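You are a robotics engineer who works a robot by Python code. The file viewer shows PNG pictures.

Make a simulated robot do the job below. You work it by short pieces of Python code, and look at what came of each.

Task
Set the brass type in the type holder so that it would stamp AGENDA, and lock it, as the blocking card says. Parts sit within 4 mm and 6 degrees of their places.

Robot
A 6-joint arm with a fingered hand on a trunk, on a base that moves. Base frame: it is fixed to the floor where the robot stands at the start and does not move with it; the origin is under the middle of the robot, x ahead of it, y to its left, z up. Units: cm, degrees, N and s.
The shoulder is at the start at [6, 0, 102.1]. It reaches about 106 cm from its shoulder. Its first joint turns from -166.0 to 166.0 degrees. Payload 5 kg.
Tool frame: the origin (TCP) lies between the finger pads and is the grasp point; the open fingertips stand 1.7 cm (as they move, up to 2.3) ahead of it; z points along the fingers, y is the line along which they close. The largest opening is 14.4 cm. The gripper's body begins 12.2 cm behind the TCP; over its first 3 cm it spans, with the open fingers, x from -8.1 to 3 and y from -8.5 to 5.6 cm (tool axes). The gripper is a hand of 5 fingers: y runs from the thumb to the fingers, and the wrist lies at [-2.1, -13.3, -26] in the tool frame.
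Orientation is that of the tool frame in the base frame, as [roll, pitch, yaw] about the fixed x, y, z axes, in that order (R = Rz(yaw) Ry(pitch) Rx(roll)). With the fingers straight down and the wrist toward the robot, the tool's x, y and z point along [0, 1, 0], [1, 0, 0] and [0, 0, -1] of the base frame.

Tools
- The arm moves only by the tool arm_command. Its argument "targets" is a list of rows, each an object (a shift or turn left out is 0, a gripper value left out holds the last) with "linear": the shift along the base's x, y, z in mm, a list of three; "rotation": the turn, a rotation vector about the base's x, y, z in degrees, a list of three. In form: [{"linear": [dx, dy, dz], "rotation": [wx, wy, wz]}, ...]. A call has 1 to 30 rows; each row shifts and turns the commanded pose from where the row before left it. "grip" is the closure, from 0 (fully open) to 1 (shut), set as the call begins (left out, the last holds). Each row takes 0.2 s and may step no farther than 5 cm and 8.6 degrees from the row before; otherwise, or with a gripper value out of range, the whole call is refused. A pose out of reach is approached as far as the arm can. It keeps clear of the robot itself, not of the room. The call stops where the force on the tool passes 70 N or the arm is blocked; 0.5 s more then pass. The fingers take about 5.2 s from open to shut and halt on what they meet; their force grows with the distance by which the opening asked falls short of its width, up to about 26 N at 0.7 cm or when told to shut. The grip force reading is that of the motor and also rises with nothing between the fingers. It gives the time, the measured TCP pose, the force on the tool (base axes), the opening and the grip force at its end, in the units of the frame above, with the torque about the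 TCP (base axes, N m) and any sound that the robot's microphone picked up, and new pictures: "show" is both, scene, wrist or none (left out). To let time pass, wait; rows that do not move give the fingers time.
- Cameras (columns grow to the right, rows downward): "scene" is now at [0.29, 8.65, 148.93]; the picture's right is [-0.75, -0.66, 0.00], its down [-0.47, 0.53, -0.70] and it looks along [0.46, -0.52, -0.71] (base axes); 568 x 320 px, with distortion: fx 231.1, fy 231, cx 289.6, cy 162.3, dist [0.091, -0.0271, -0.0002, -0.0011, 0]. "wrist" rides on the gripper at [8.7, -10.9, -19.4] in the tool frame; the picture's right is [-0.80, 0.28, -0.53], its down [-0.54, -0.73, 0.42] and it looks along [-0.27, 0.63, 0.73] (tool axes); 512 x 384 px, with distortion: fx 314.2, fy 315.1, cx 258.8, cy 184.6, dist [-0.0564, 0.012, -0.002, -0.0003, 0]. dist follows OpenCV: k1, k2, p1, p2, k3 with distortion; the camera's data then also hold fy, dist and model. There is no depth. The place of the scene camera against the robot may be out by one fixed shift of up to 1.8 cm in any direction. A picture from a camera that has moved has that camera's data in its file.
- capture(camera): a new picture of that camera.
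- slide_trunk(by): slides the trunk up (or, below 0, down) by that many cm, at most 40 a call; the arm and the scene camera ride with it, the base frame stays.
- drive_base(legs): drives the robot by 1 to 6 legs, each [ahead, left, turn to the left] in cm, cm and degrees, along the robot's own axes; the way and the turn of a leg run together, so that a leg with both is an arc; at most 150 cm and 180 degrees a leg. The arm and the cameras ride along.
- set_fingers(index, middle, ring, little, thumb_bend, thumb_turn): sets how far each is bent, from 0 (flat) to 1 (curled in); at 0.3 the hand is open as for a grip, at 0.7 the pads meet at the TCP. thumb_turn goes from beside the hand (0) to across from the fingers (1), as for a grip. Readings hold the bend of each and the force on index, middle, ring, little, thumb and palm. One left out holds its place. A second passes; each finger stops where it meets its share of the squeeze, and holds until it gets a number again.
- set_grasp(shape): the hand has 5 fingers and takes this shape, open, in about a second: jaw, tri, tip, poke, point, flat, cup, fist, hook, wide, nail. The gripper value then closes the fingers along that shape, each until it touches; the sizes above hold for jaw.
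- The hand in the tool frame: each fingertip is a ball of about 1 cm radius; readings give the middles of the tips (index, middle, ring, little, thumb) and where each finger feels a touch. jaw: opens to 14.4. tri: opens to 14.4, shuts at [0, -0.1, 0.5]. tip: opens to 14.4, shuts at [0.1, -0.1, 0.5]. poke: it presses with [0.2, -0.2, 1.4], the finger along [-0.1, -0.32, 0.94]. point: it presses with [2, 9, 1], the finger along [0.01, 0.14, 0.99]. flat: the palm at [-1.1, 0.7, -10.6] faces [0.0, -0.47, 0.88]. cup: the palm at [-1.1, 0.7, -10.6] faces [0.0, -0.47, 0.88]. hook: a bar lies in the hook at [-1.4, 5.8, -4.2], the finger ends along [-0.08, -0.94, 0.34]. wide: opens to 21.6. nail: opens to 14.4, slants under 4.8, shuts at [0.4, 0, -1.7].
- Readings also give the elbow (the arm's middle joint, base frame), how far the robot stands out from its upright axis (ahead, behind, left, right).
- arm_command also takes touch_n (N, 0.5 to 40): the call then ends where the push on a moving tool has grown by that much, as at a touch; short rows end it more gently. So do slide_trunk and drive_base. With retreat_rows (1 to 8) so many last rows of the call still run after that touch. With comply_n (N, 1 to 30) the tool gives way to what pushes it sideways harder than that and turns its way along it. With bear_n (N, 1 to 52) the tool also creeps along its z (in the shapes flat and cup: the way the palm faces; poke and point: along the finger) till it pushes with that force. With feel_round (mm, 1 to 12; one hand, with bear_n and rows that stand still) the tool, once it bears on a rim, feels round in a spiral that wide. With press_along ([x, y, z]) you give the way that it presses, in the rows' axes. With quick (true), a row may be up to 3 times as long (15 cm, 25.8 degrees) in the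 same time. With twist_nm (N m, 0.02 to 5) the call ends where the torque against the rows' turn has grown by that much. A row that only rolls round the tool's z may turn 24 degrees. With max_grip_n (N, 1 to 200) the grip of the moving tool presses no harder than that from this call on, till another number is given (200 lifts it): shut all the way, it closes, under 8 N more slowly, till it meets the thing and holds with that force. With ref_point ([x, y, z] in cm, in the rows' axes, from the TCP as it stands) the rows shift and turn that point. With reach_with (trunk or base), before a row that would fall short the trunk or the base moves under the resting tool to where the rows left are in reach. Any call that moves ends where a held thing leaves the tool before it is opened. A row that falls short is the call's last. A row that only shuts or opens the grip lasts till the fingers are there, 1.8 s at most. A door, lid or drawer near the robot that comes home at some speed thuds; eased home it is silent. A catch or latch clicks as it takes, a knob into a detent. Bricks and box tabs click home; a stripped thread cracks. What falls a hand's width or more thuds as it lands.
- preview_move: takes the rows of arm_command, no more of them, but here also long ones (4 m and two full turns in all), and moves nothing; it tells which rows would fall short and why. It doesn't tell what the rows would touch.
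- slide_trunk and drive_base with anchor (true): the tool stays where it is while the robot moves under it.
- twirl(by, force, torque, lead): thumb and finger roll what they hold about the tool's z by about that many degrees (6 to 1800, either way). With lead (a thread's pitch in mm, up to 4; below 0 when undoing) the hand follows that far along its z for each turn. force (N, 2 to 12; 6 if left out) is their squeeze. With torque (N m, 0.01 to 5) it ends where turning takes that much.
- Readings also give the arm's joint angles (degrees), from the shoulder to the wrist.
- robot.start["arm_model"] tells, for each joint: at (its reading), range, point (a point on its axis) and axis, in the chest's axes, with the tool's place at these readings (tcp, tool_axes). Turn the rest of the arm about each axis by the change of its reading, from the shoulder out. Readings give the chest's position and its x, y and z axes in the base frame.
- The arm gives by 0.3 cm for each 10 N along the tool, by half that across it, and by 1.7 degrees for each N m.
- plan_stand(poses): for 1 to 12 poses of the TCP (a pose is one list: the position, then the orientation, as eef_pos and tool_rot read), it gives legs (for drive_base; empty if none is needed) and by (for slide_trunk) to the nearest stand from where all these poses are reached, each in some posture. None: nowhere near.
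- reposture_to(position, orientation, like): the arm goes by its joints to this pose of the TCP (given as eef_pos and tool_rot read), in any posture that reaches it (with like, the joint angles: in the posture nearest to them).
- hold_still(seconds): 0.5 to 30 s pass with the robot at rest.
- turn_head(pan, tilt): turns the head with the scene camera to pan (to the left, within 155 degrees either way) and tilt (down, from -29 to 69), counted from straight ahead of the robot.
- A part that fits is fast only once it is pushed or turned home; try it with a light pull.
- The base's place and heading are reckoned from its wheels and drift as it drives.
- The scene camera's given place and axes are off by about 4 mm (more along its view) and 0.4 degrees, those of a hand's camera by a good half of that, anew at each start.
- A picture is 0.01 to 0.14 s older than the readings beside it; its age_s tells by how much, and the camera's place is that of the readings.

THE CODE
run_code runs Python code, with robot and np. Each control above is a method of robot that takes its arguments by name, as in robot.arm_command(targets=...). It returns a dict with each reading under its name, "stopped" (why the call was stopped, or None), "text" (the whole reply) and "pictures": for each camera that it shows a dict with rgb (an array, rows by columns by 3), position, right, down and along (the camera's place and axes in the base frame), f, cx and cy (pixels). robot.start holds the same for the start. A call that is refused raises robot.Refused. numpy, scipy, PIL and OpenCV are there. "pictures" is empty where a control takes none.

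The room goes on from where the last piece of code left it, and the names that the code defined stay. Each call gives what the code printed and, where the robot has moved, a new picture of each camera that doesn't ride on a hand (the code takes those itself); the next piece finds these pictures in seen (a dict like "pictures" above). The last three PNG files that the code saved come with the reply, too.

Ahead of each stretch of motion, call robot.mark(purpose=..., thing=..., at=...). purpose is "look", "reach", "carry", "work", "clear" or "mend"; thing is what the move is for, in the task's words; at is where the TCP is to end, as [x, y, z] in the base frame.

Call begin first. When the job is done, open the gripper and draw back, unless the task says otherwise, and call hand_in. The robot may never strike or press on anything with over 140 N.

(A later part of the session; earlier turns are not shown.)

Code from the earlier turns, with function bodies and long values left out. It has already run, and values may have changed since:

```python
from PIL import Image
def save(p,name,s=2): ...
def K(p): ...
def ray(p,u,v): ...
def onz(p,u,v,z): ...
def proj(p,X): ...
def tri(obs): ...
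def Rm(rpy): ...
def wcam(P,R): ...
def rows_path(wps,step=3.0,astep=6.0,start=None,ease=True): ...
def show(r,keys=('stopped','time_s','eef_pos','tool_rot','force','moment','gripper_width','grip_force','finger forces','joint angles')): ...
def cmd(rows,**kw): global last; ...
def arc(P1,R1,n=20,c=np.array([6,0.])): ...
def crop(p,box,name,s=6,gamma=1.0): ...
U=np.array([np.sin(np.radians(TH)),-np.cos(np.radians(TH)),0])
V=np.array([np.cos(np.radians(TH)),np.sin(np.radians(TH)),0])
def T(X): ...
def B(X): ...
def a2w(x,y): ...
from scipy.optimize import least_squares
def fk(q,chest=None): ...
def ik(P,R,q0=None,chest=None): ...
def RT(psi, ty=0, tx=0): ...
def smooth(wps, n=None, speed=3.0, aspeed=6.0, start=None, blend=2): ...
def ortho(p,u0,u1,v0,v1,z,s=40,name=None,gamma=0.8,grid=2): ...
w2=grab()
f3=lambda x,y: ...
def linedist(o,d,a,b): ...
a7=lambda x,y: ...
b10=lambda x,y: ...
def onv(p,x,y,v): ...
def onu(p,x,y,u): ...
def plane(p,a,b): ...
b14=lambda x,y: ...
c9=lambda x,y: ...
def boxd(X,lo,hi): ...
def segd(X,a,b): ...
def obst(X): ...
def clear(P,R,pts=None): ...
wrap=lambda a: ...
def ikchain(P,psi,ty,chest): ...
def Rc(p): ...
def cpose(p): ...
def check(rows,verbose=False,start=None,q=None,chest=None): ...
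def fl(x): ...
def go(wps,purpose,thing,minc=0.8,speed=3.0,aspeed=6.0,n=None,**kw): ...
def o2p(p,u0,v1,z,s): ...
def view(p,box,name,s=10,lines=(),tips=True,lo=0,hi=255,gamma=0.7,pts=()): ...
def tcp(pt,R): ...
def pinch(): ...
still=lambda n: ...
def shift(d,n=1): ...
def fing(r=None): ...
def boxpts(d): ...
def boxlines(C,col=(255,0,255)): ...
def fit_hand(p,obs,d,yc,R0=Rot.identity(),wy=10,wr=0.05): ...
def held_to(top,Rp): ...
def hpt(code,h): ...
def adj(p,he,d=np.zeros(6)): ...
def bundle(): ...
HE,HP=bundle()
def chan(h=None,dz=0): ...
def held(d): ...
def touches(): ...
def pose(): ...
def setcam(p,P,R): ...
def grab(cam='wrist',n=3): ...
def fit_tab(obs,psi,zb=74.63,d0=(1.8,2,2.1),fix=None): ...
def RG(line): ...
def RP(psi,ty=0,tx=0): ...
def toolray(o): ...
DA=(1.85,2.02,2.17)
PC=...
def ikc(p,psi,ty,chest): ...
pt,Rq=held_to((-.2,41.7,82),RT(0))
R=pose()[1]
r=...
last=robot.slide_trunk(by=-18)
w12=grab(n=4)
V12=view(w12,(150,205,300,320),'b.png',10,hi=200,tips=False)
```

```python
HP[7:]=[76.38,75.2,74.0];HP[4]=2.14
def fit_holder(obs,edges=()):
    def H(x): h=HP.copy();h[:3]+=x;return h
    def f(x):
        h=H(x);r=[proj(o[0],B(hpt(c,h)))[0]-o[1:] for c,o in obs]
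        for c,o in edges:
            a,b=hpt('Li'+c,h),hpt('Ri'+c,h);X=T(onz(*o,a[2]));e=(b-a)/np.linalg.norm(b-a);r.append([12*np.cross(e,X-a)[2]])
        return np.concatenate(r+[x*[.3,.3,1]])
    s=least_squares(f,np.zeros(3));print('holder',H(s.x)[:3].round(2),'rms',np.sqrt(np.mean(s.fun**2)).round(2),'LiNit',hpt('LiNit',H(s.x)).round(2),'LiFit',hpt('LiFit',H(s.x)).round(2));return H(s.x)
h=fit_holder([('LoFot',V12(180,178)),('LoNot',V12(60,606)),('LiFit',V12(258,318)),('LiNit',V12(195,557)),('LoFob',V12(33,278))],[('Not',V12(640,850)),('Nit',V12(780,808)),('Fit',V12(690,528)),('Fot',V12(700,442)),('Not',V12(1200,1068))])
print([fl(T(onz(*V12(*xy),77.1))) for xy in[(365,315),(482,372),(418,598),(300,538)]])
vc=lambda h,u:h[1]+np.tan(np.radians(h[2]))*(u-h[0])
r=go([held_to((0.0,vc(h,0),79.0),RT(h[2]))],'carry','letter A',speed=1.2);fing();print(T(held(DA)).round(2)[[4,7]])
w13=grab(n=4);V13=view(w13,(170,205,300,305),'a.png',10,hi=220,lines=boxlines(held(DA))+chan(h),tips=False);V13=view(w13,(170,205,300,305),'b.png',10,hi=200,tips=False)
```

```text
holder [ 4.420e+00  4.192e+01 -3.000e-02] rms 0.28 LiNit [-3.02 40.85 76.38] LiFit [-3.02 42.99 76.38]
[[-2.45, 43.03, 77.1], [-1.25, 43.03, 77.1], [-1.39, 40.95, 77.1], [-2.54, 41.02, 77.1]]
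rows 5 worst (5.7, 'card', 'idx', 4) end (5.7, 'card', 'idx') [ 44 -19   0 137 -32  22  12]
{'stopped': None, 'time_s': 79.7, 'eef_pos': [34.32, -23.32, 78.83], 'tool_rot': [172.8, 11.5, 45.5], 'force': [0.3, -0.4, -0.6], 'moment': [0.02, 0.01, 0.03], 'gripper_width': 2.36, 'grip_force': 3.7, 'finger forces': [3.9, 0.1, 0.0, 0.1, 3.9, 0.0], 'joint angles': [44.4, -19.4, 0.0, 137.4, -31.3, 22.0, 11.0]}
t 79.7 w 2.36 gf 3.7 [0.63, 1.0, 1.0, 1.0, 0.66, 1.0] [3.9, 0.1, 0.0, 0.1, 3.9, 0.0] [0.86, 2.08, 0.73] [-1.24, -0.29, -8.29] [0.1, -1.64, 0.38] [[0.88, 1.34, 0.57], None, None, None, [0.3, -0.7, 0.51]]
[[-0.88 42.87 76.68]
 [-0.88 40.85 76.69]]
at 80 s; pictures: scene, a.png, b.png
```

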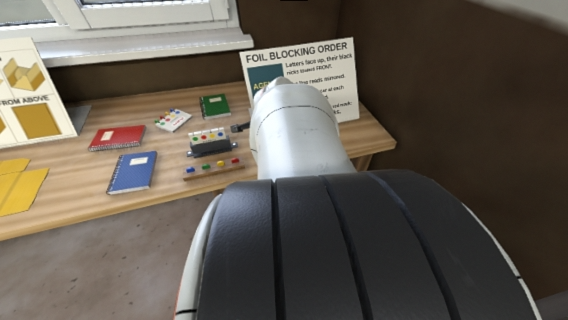

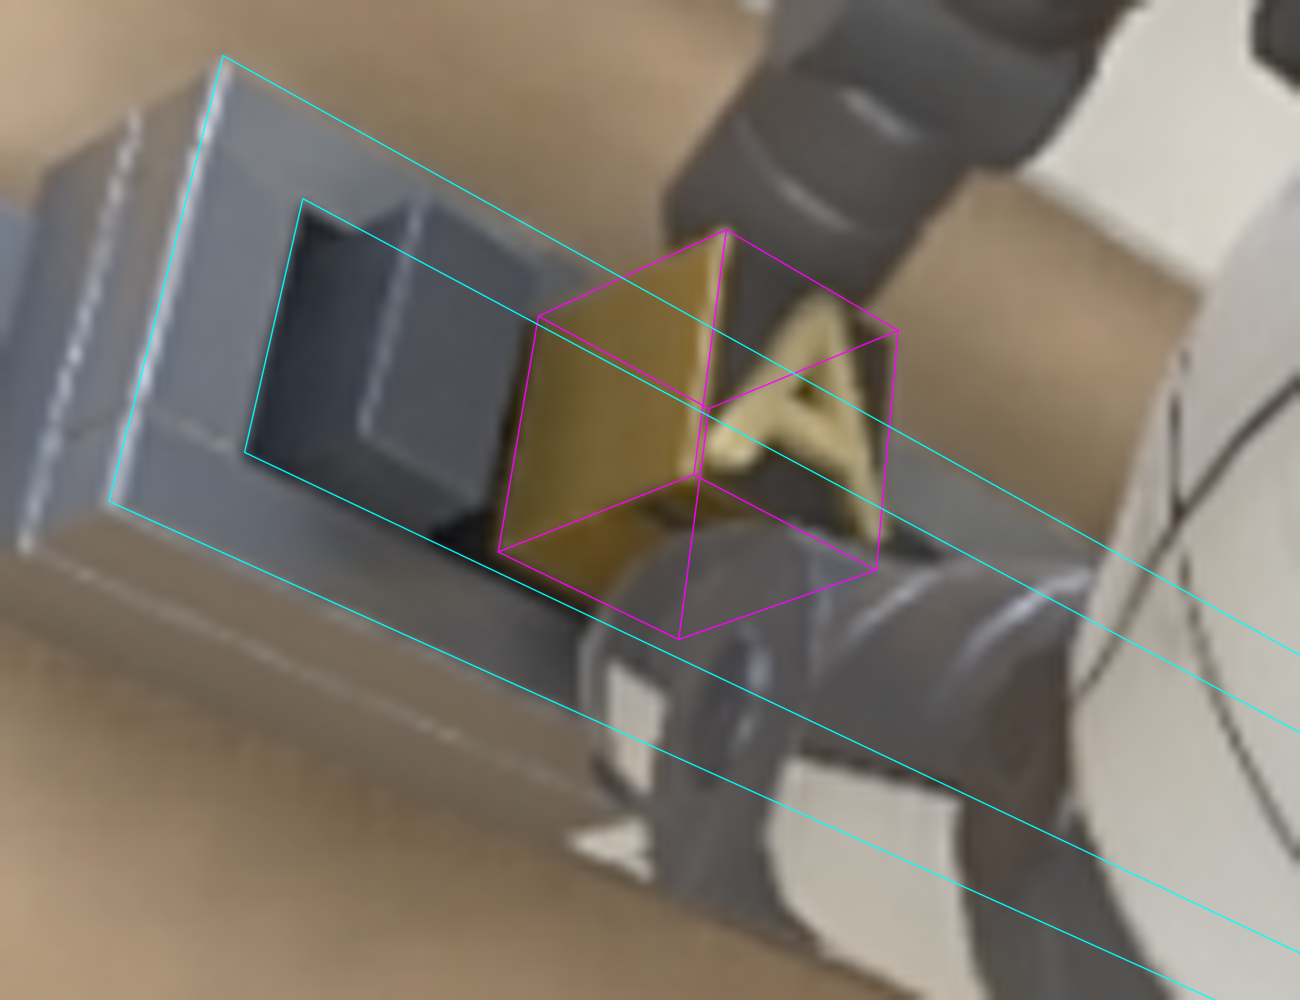

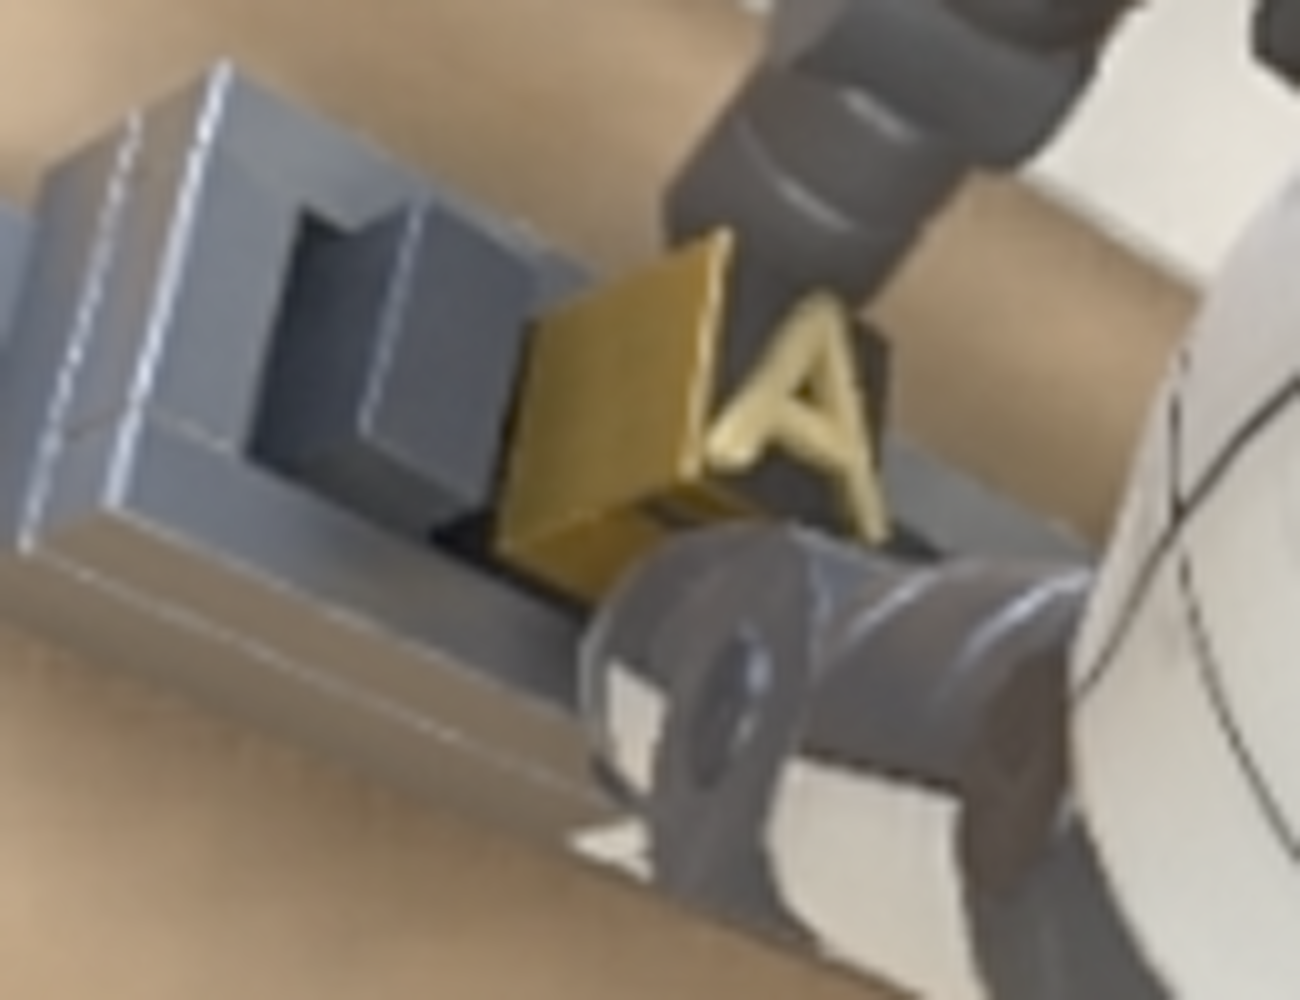

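```python
def look(d,h=None,box=(170,205,300,305),s=10,n=2,hi=210):
    p=grab(n=n);view(p,box,'a.png',s,hi=hi,lines=(boxlines(held(d)) if d else [])+(chan(h) if h is not None else []),tips=False);return p,view(p,box,'b.png',s,hi=hi,tips=False)
robot.mark(purpose='carry',thing='letter A',at=fl(pose()[0]+B([-.8,0,-1])))
r=cmd(shift([-.05,.03,-.1])+shift([0,0,-1.1],7),touch_n=3);fing();touches();print(T(held(DA)).round(2)[[4,7]])
w13,V13=look(DA,h)
```

```text
{'stopped': "stopped in row 5: the force on the tool changed by as much as was asked; the commanded pose now lies on the row's line, as far along as the tool got", 'time_s': 81.3, 'eef_pos': [34.43, -23.24, 78.51], 'tool_rot': [173.0, 11.4, 45.7], 'force': [0.1, 0.8, -0.7], 'moment': [0.02, -0.02, -0.01], 'gripper_width': 2.36, 'grip_force': 4.2, 'finger forces': [3.7, 0.0, 0.1, 0.0, 4.2, 0.0], 'joint angles': [44.1, -19.1, 0.0, 137.6, -32.6, 21.6, 12.7]}
t 81.3 w 2.36 gf 4.2 [0.63, 1.0, 1.0, 1.0, 0.66, 1.0] [3.7, 0.0, 0.1, 0.0, 4.2, 0.0] [0.86, 2.08, 0.73] [-1.24, -0.29, -8.29] [0.1, -1.64, 0.38] [[0.85, 1.27, 0.59], None, None, None, [0.32, -0.9, 0.36]]
touch at [[0.02, 42.98, 77.93], None, None, None, [0.13, 40.74, 78.0]]
[[-1.   42.92 76.36]
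 [-0.99 40.9  76.37]]
at 81 s; pictures: scene, a.png, b.png
```

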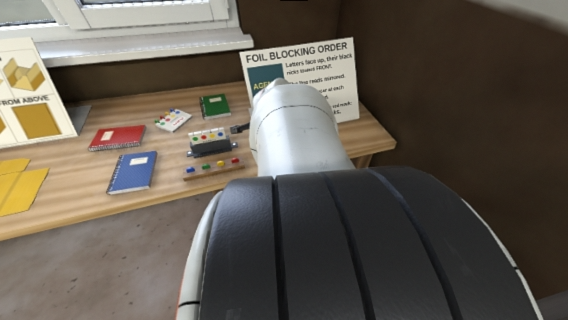

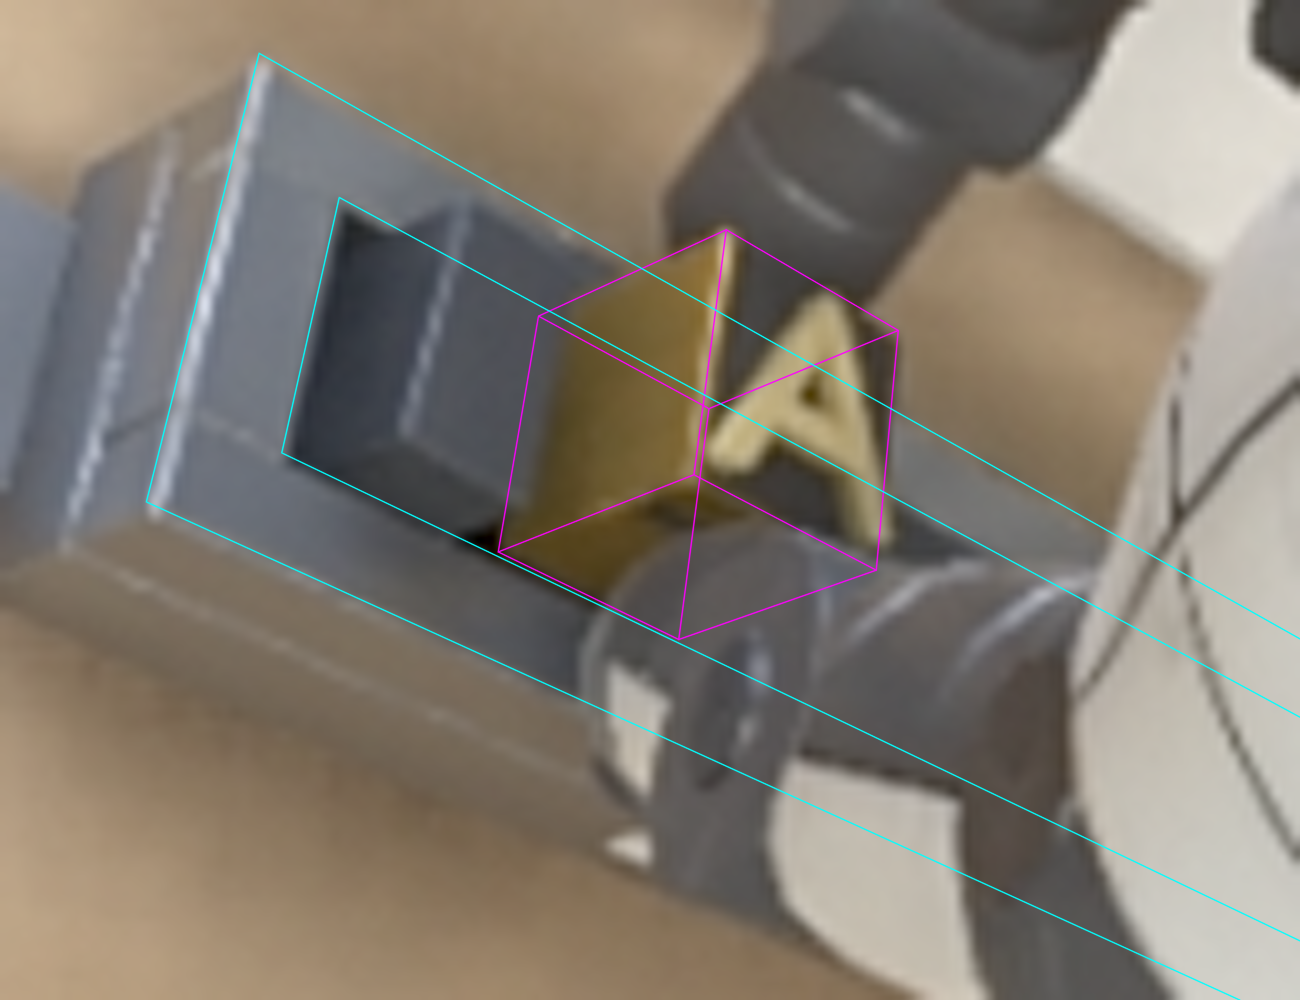

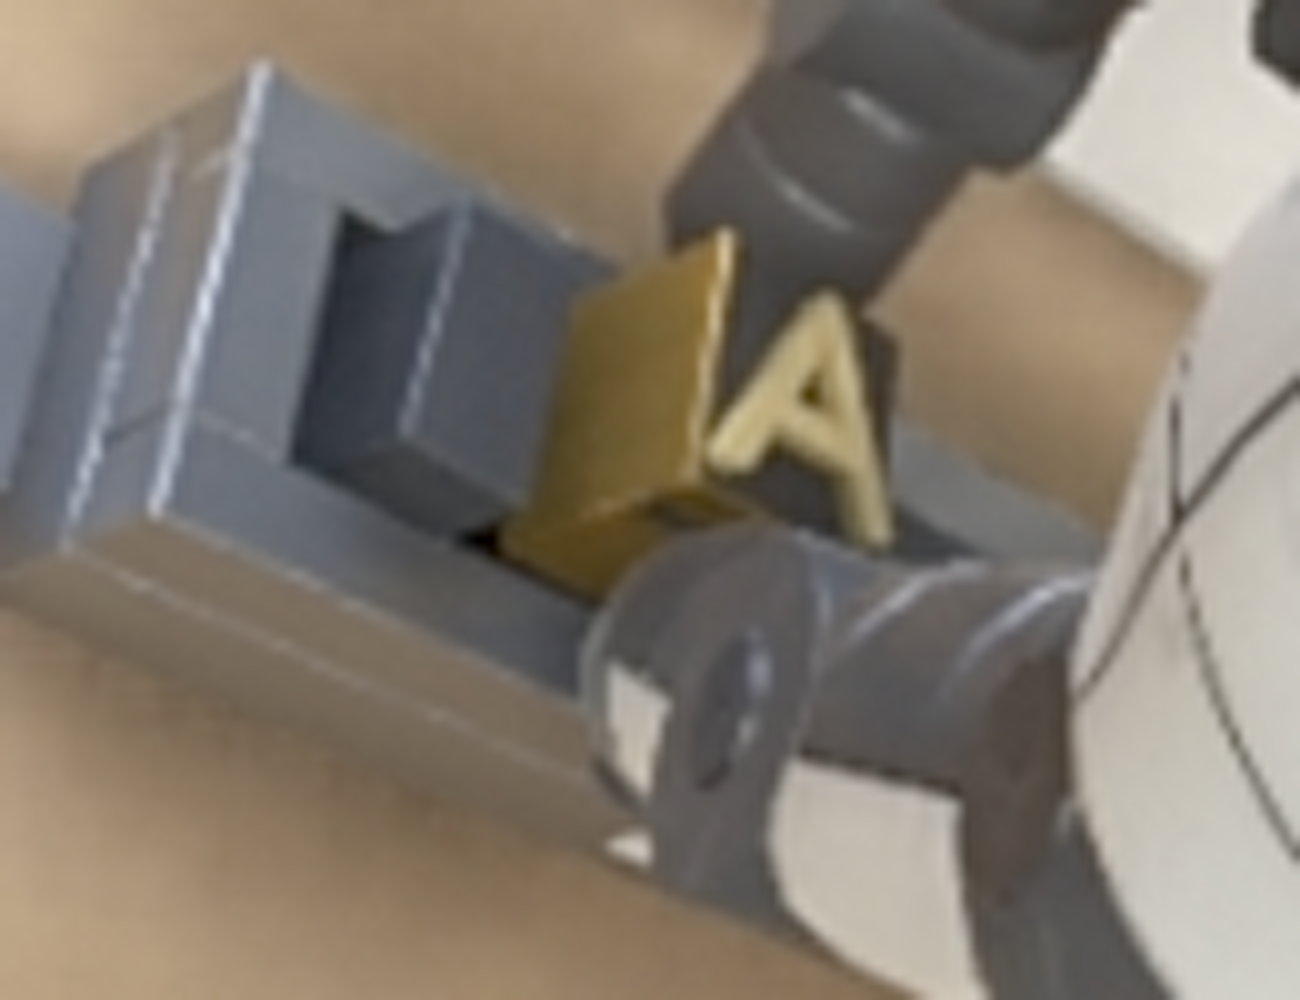

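```python
r=cmd(shift([0,-.07,0])+shift([0,-.01,-.8],8),touch_n=3);fing();touches();print(T(held(DA)).round(2)[[4,7]])
w13,V13=look(DA,h)
```

```text
{'stopped': "stopped in row 7: the force on the tool changed by as much as was asked; the commanded pose now lies on the row's line, as far along as the tool got", 'time_s': 83.3, 'eef_pos': [34.56, -23.13, 78.23], 'tool_rot': [172.9, 11.3, 45.5], 'force': [-1.2, -0.1, 2.0], 'moment': [0.0, 0.07, -0.02], 'gripper_width': 2.4, 'grip_force': 3.3, 'finger forces': [2.7, 0.1, 0.1, 0.0, 3.9, 0.1], 'joint angles': [44.0, -18.9, 0.0, 137.9, -33.4, 21.1, 13.8]}
t 83.3 w 2.4 gf 3.3 [0.64, 1.0, 1.0, 1.0, 0.67, 1.0] [2.7, 0.1, 0.1, 0.0, 3.9, 0.1] [0.85, 1.86, 0.56] [-1.24, -0.29, -8.29] [0.0, -1.88, 0.49] [[0.77, 1.1, 0.54], None, None, None, [0.21, -1.31, 1.03]]
touch at [[-0.04, 42.78, 77.66], None, None, None, [0.2, 40.35, 77.01]]
[[-1.1  42.91 76.06]
 [-1.1  40.89 76.06]]
at 83 s; pictures: scene, a.png, b.png
```

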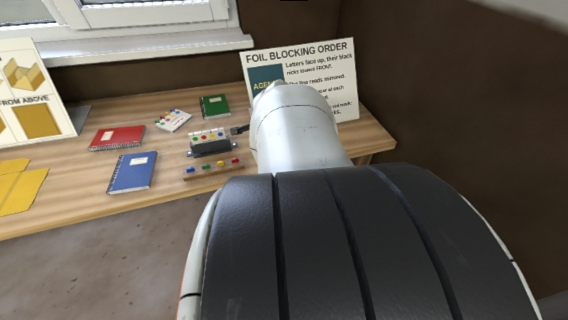

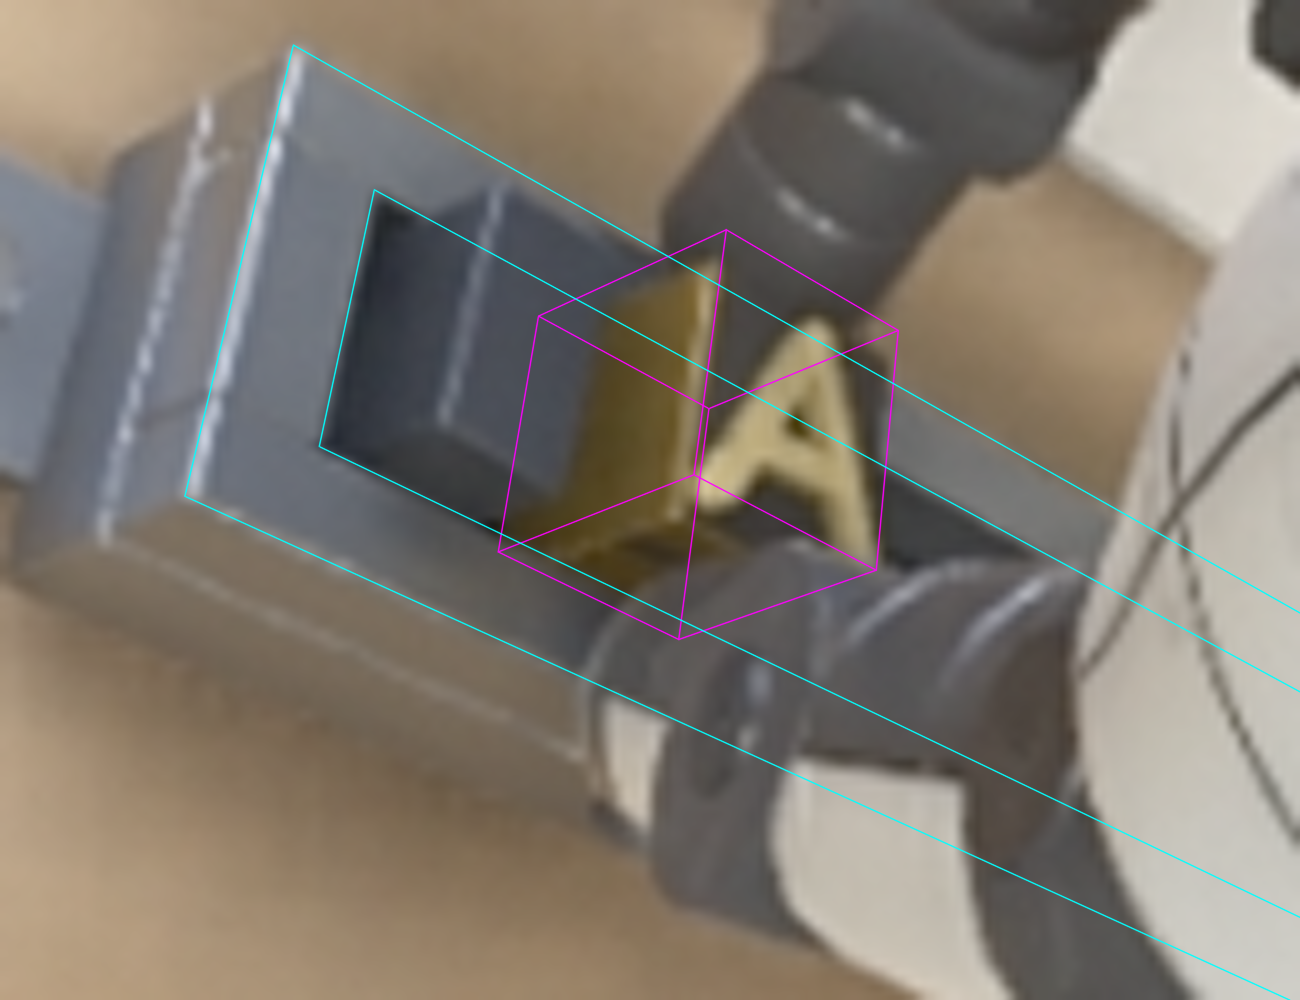

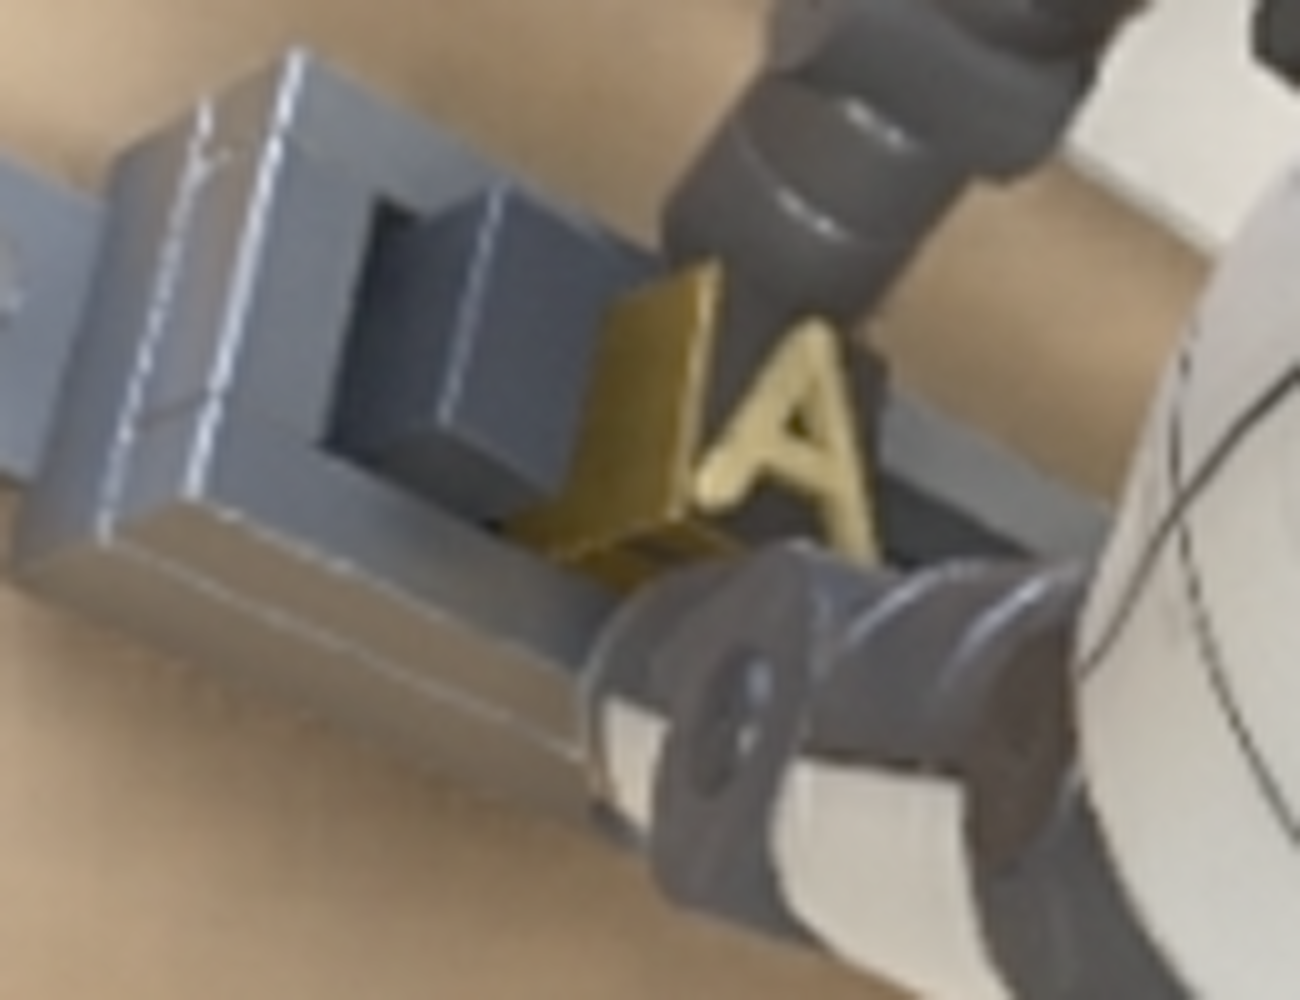

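```python
r=cmd(shift([-.62,0,.03],4));fing();touches();print(T(held(DA)).round(2)[[4,7]])
w13,V13=look(DA,h)
```

```text
{'stopped': None, 'time_s': 84.4, 'eef_pos': [34.65, -22.59, 78.28], 'tool_rot': [172.9, 11.4, 45.5], 'force': [-0.5, -0.2, 0.2], 'moment': [0.03, 0.04, 0.02], 'gripper_width': 2.31, 'grip_force': 5.5, 'finger forces': [4.4, 0.0, 0.0, 0.0, 5.7, 0.0], 'joint angles': [42.9, -19.3, 0.0, 138.2, -35.3, 21.8, 16.0]}
t 84.4 w 2.31 gf 5.5 [0.63, 1.0, 1.0, 1.0, 0.69, 1.0] [4.4, 0.0, 0.0, 0.0, 5.7, 0.0] [0.87, 2.05, 0.74] [-1.24, -0.29, -8.29] [-0.12, -1.54, 0.48] [[0.85, 1.38, 0.6], None, None, None, [0.17, -0.74, 0.82]]
touch at [[-0.62, 42.95, 77.71], None, None, None, [-0.27, 40.76, 77.37]]
[[-1.65 42.79 76.14]
 [-1.66 40.77 76.14]]
at 84 s; pictures: scene, a.png, b.png
```

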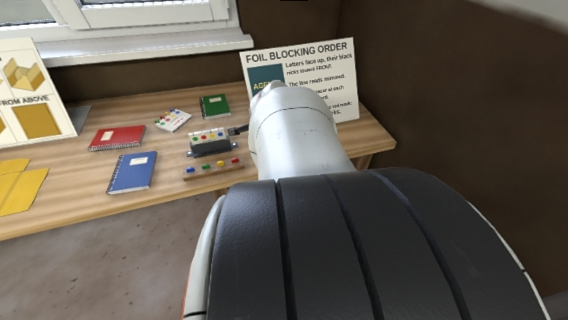

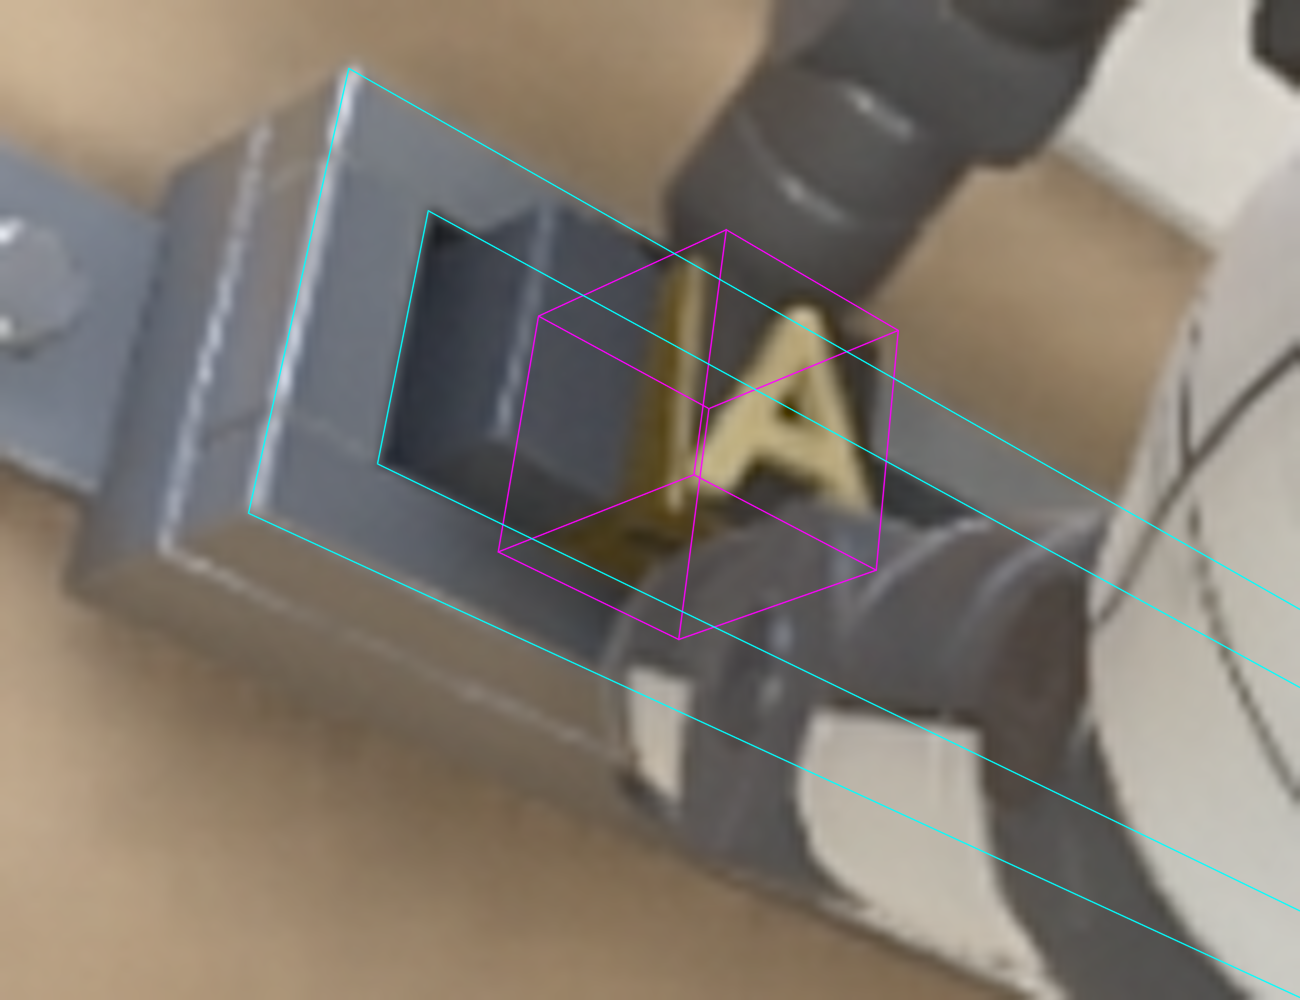

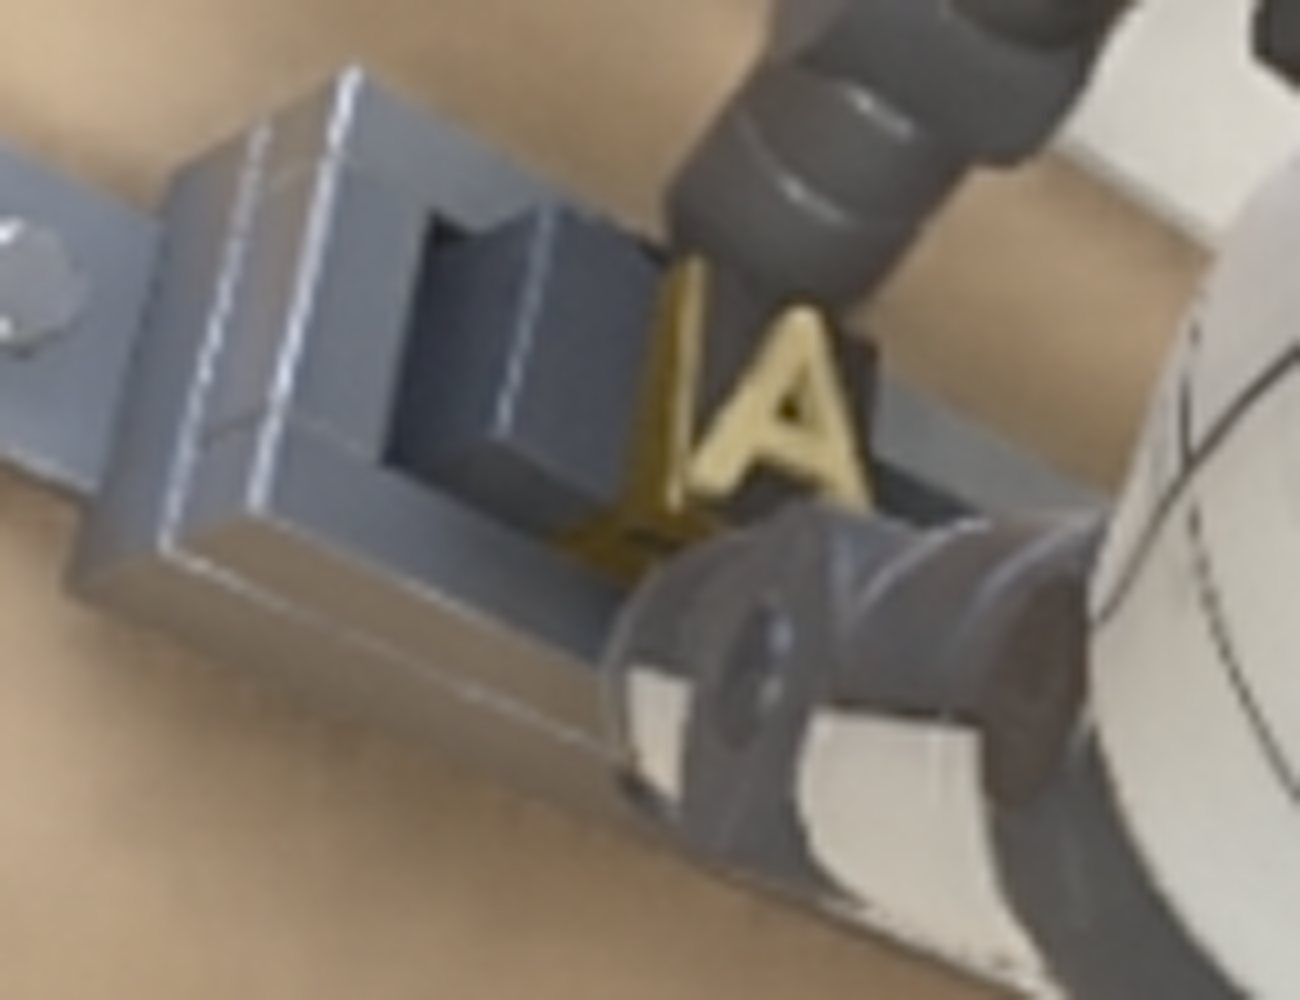

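```python
r=cmd(shift([.42,0.05,-.05],2));fing()
w13,V13=look(DA,h,n=1);Image.open('b.png').save('c.png')
robot.mark(purpose='clear',thing='letter A',at=fl(pose()[0]))
last=robot.set_fingers(index=0.585,thumb_bend=0.64);fing();touches()
w13,V13=look(None,h,n=1)
```

```text
{'stopped': None, 'time_s': 85.2, 'eef_pos': [34.54, -22.92, 78.21], 'tool_rot': [172.9, 11.3, 45.5], 'force': [1.4, -0.1, 1.5], 'moment': [0.07, 0.01, 0.01], 'gripper_width': 2.39, 'grip_force': 3.8, 'finger forces': [2.4, 0.0, 0.0, 0.1, 4.4, 0.1], 'joint angles': [43.5, -18.9, 0.0, 137.9, -34.1, 21.4, 14.6]}
t 85.2 w 2.39 gf 3.8 [0.63, 1.0, 1.0, 1.0, 0.68, 1.0] [2.4, 0.0, 0.0, 0.1, 4.4, 0.1] [0.86, 1.98, 0.68] [-1.24, -0.29, -8.29] [-0.07, -1.69, 0.44] [[0.83, 1.18, 0.65], None, None, None, [0.07, -1.23, 1.05]]
t 86.4 w 3.96 gf 0.1 [0.58, 1.0, 1.0, 1.0, 0.64, 1.0] [0.0, 0.0, 0.0, 0.0, 0.2, 0.0] [0.83, 3.1, 0.49] [-1.24, -0.29, -8.29] [-0.1, -2.33, 0.5] None
touch at []
at 86 s; pictures: scene, c.png, a.png, b.png
```

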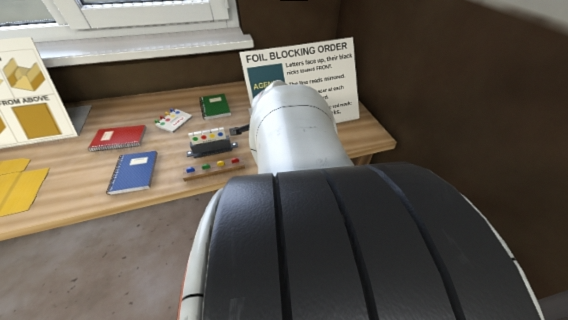

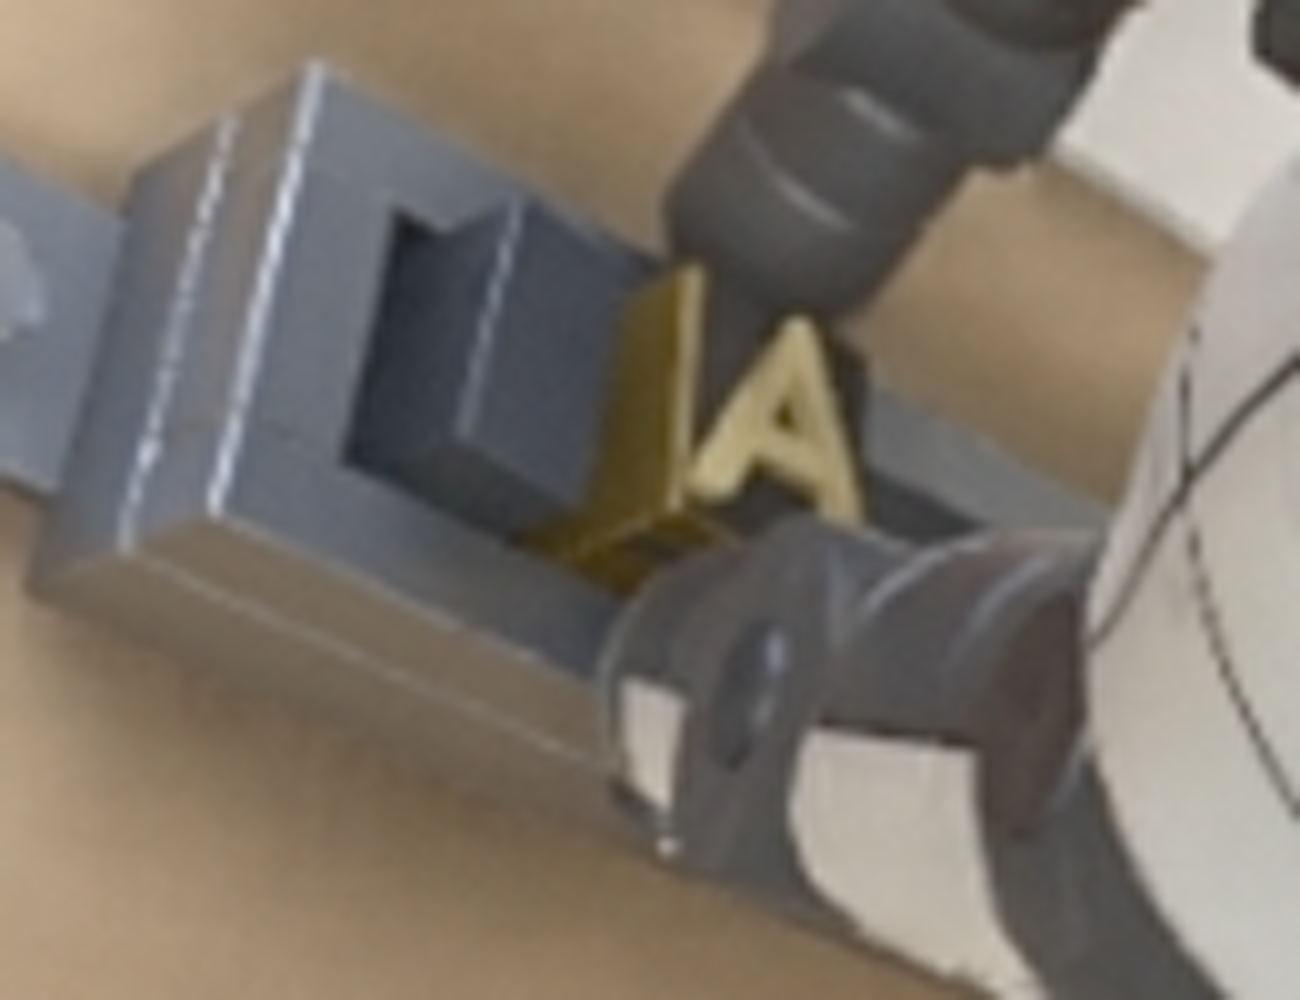

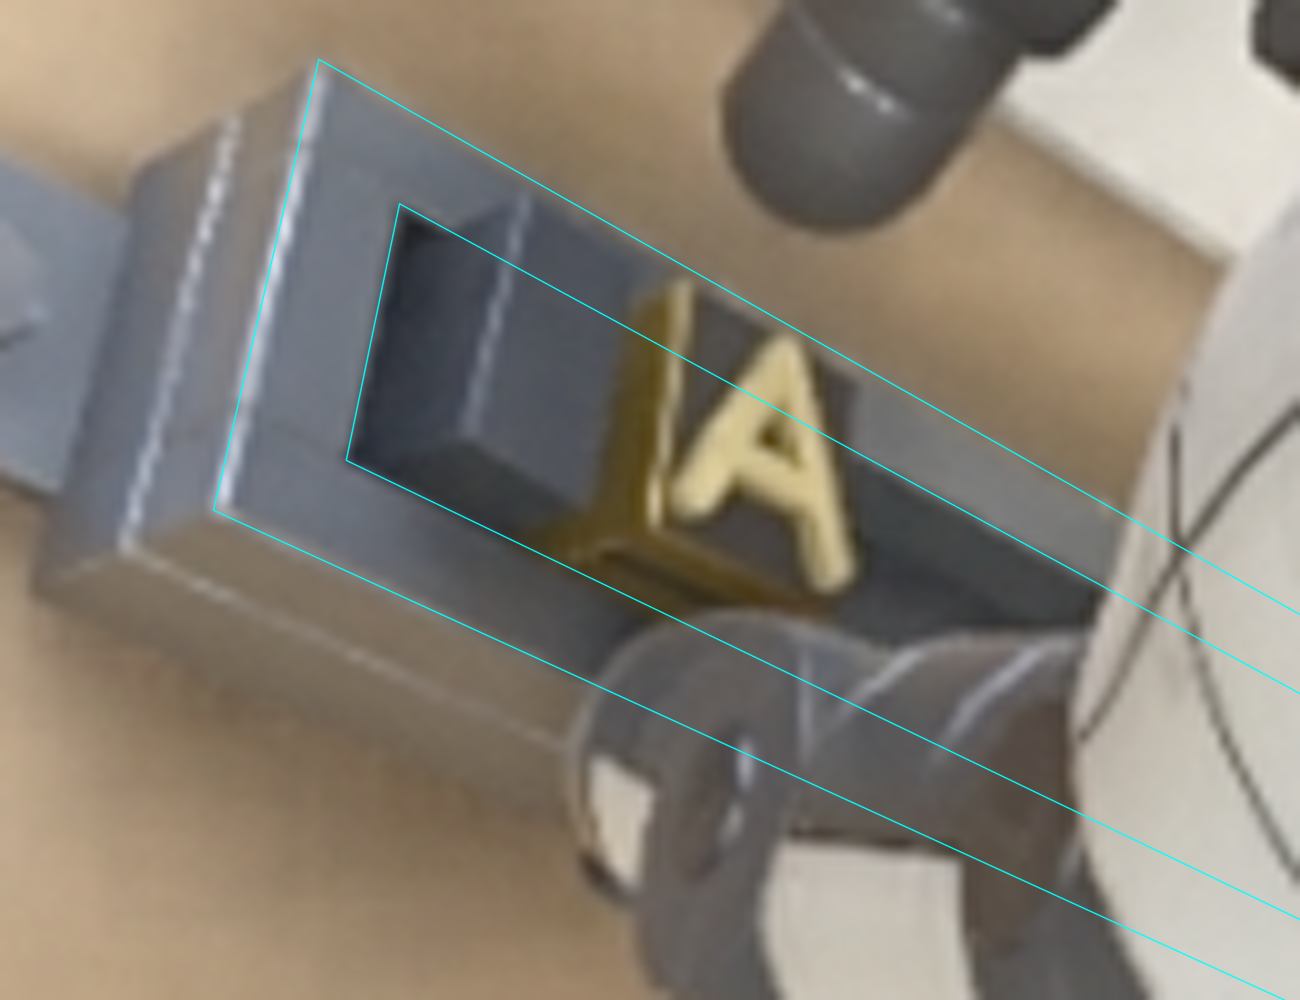

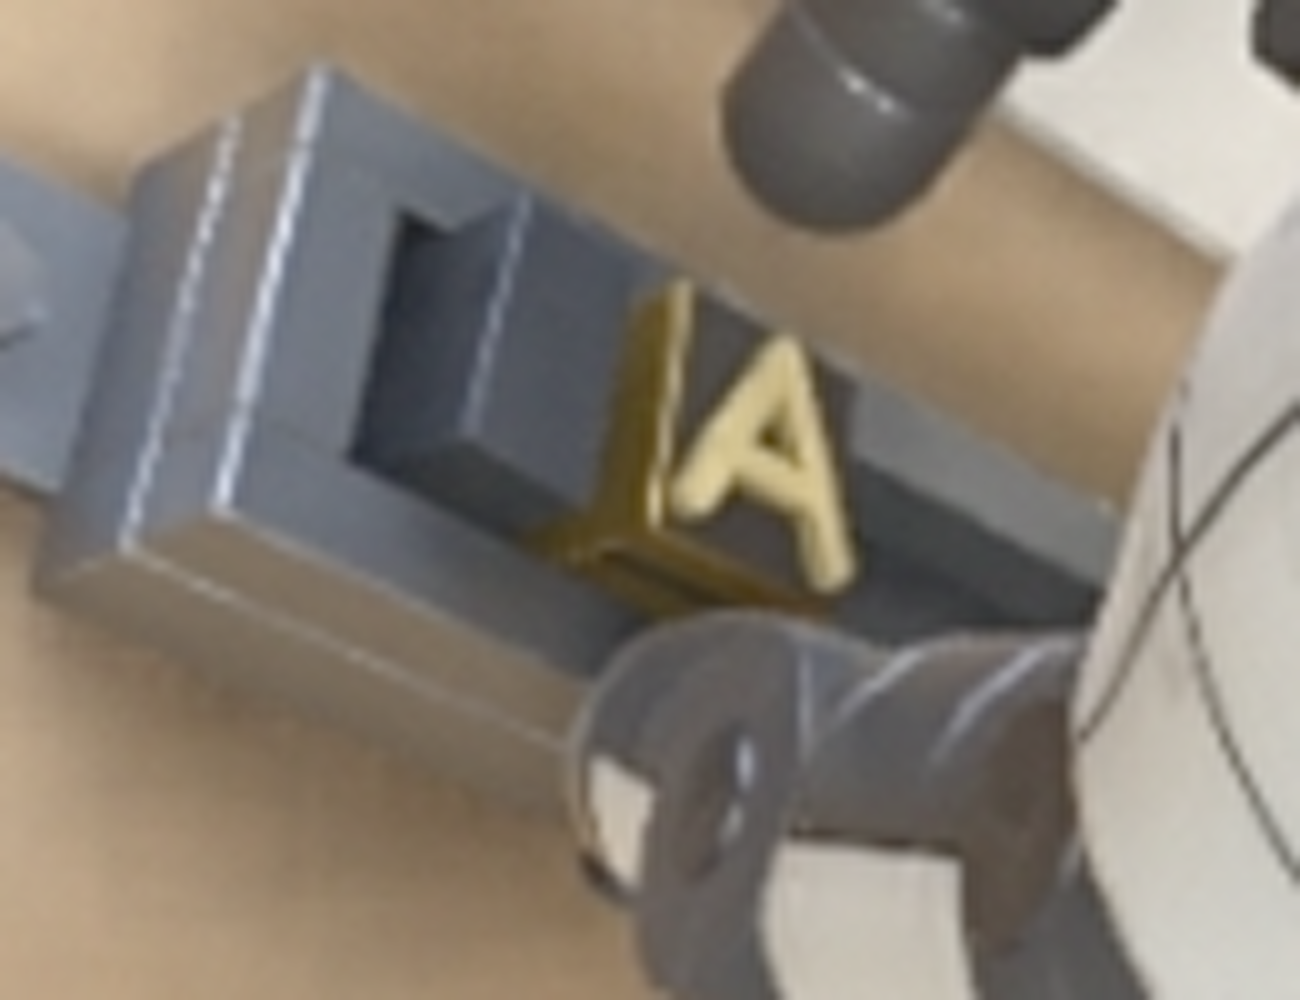

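```python
h=fit_holder([('LoFot',V13(318,62)),('LoNot',V13(218,513)),('LiFit',V13(402,208)),('LiNit',V13(349,460))],[('Fit',V13(1100,593)),('Not',V13(570,675)),('Fot',V13(1115,505))])
for nm,xy,sg in[('A FL',(690,283),1),('A FR',(860,385),1),('A NL',(655,530),-1),('S FL',(525,195),1),('S NL',(465,438),-1),('S NR',(590,505),-1)]:
    print(nm,onv(*V13(*xy),vc(h,0)+sg*1.0).round(2),T(onz(*V13(*xy),77.37 if nm[0]=='A' else 77.1)).round(2))
print('A/S at rim',T(onz(*V13(520,540),76.38)).round(2),T(onz(*V13(560,560),76.38)).round(2))
ortho(w2,-5,11,69,83,76.8,80,'a.png',0.7,1)
```

```text
holder [ 4.45 41.92  0.08] rms 0.32 LiNit [-2.99 40.84 76.38] LiFit [-2.99 42.98 76.38]
A FL [-0.97 42.91 77.42] [-0.93 42.95 77.37]
A FR [ 0.96 42.91 77.35] [ 0.94 42.9  77.37]
A NL [-0.88 40.91 77.31] [-0.93 40.88 77.37]
S FL [-2.58 42.91 77.36] [-2.4 43.1 77.1]
S NL [-2.65 40.91 77.26] [-2.54 41.01 77.1 ]
S NR [-1.44 40.91 77.21] [-1.35 40.98 77.1 ]
A/S at rim [-1.39 40.89 76.38] [-1.   40.88 76.38]
at 86 s; pictures: a.png
```

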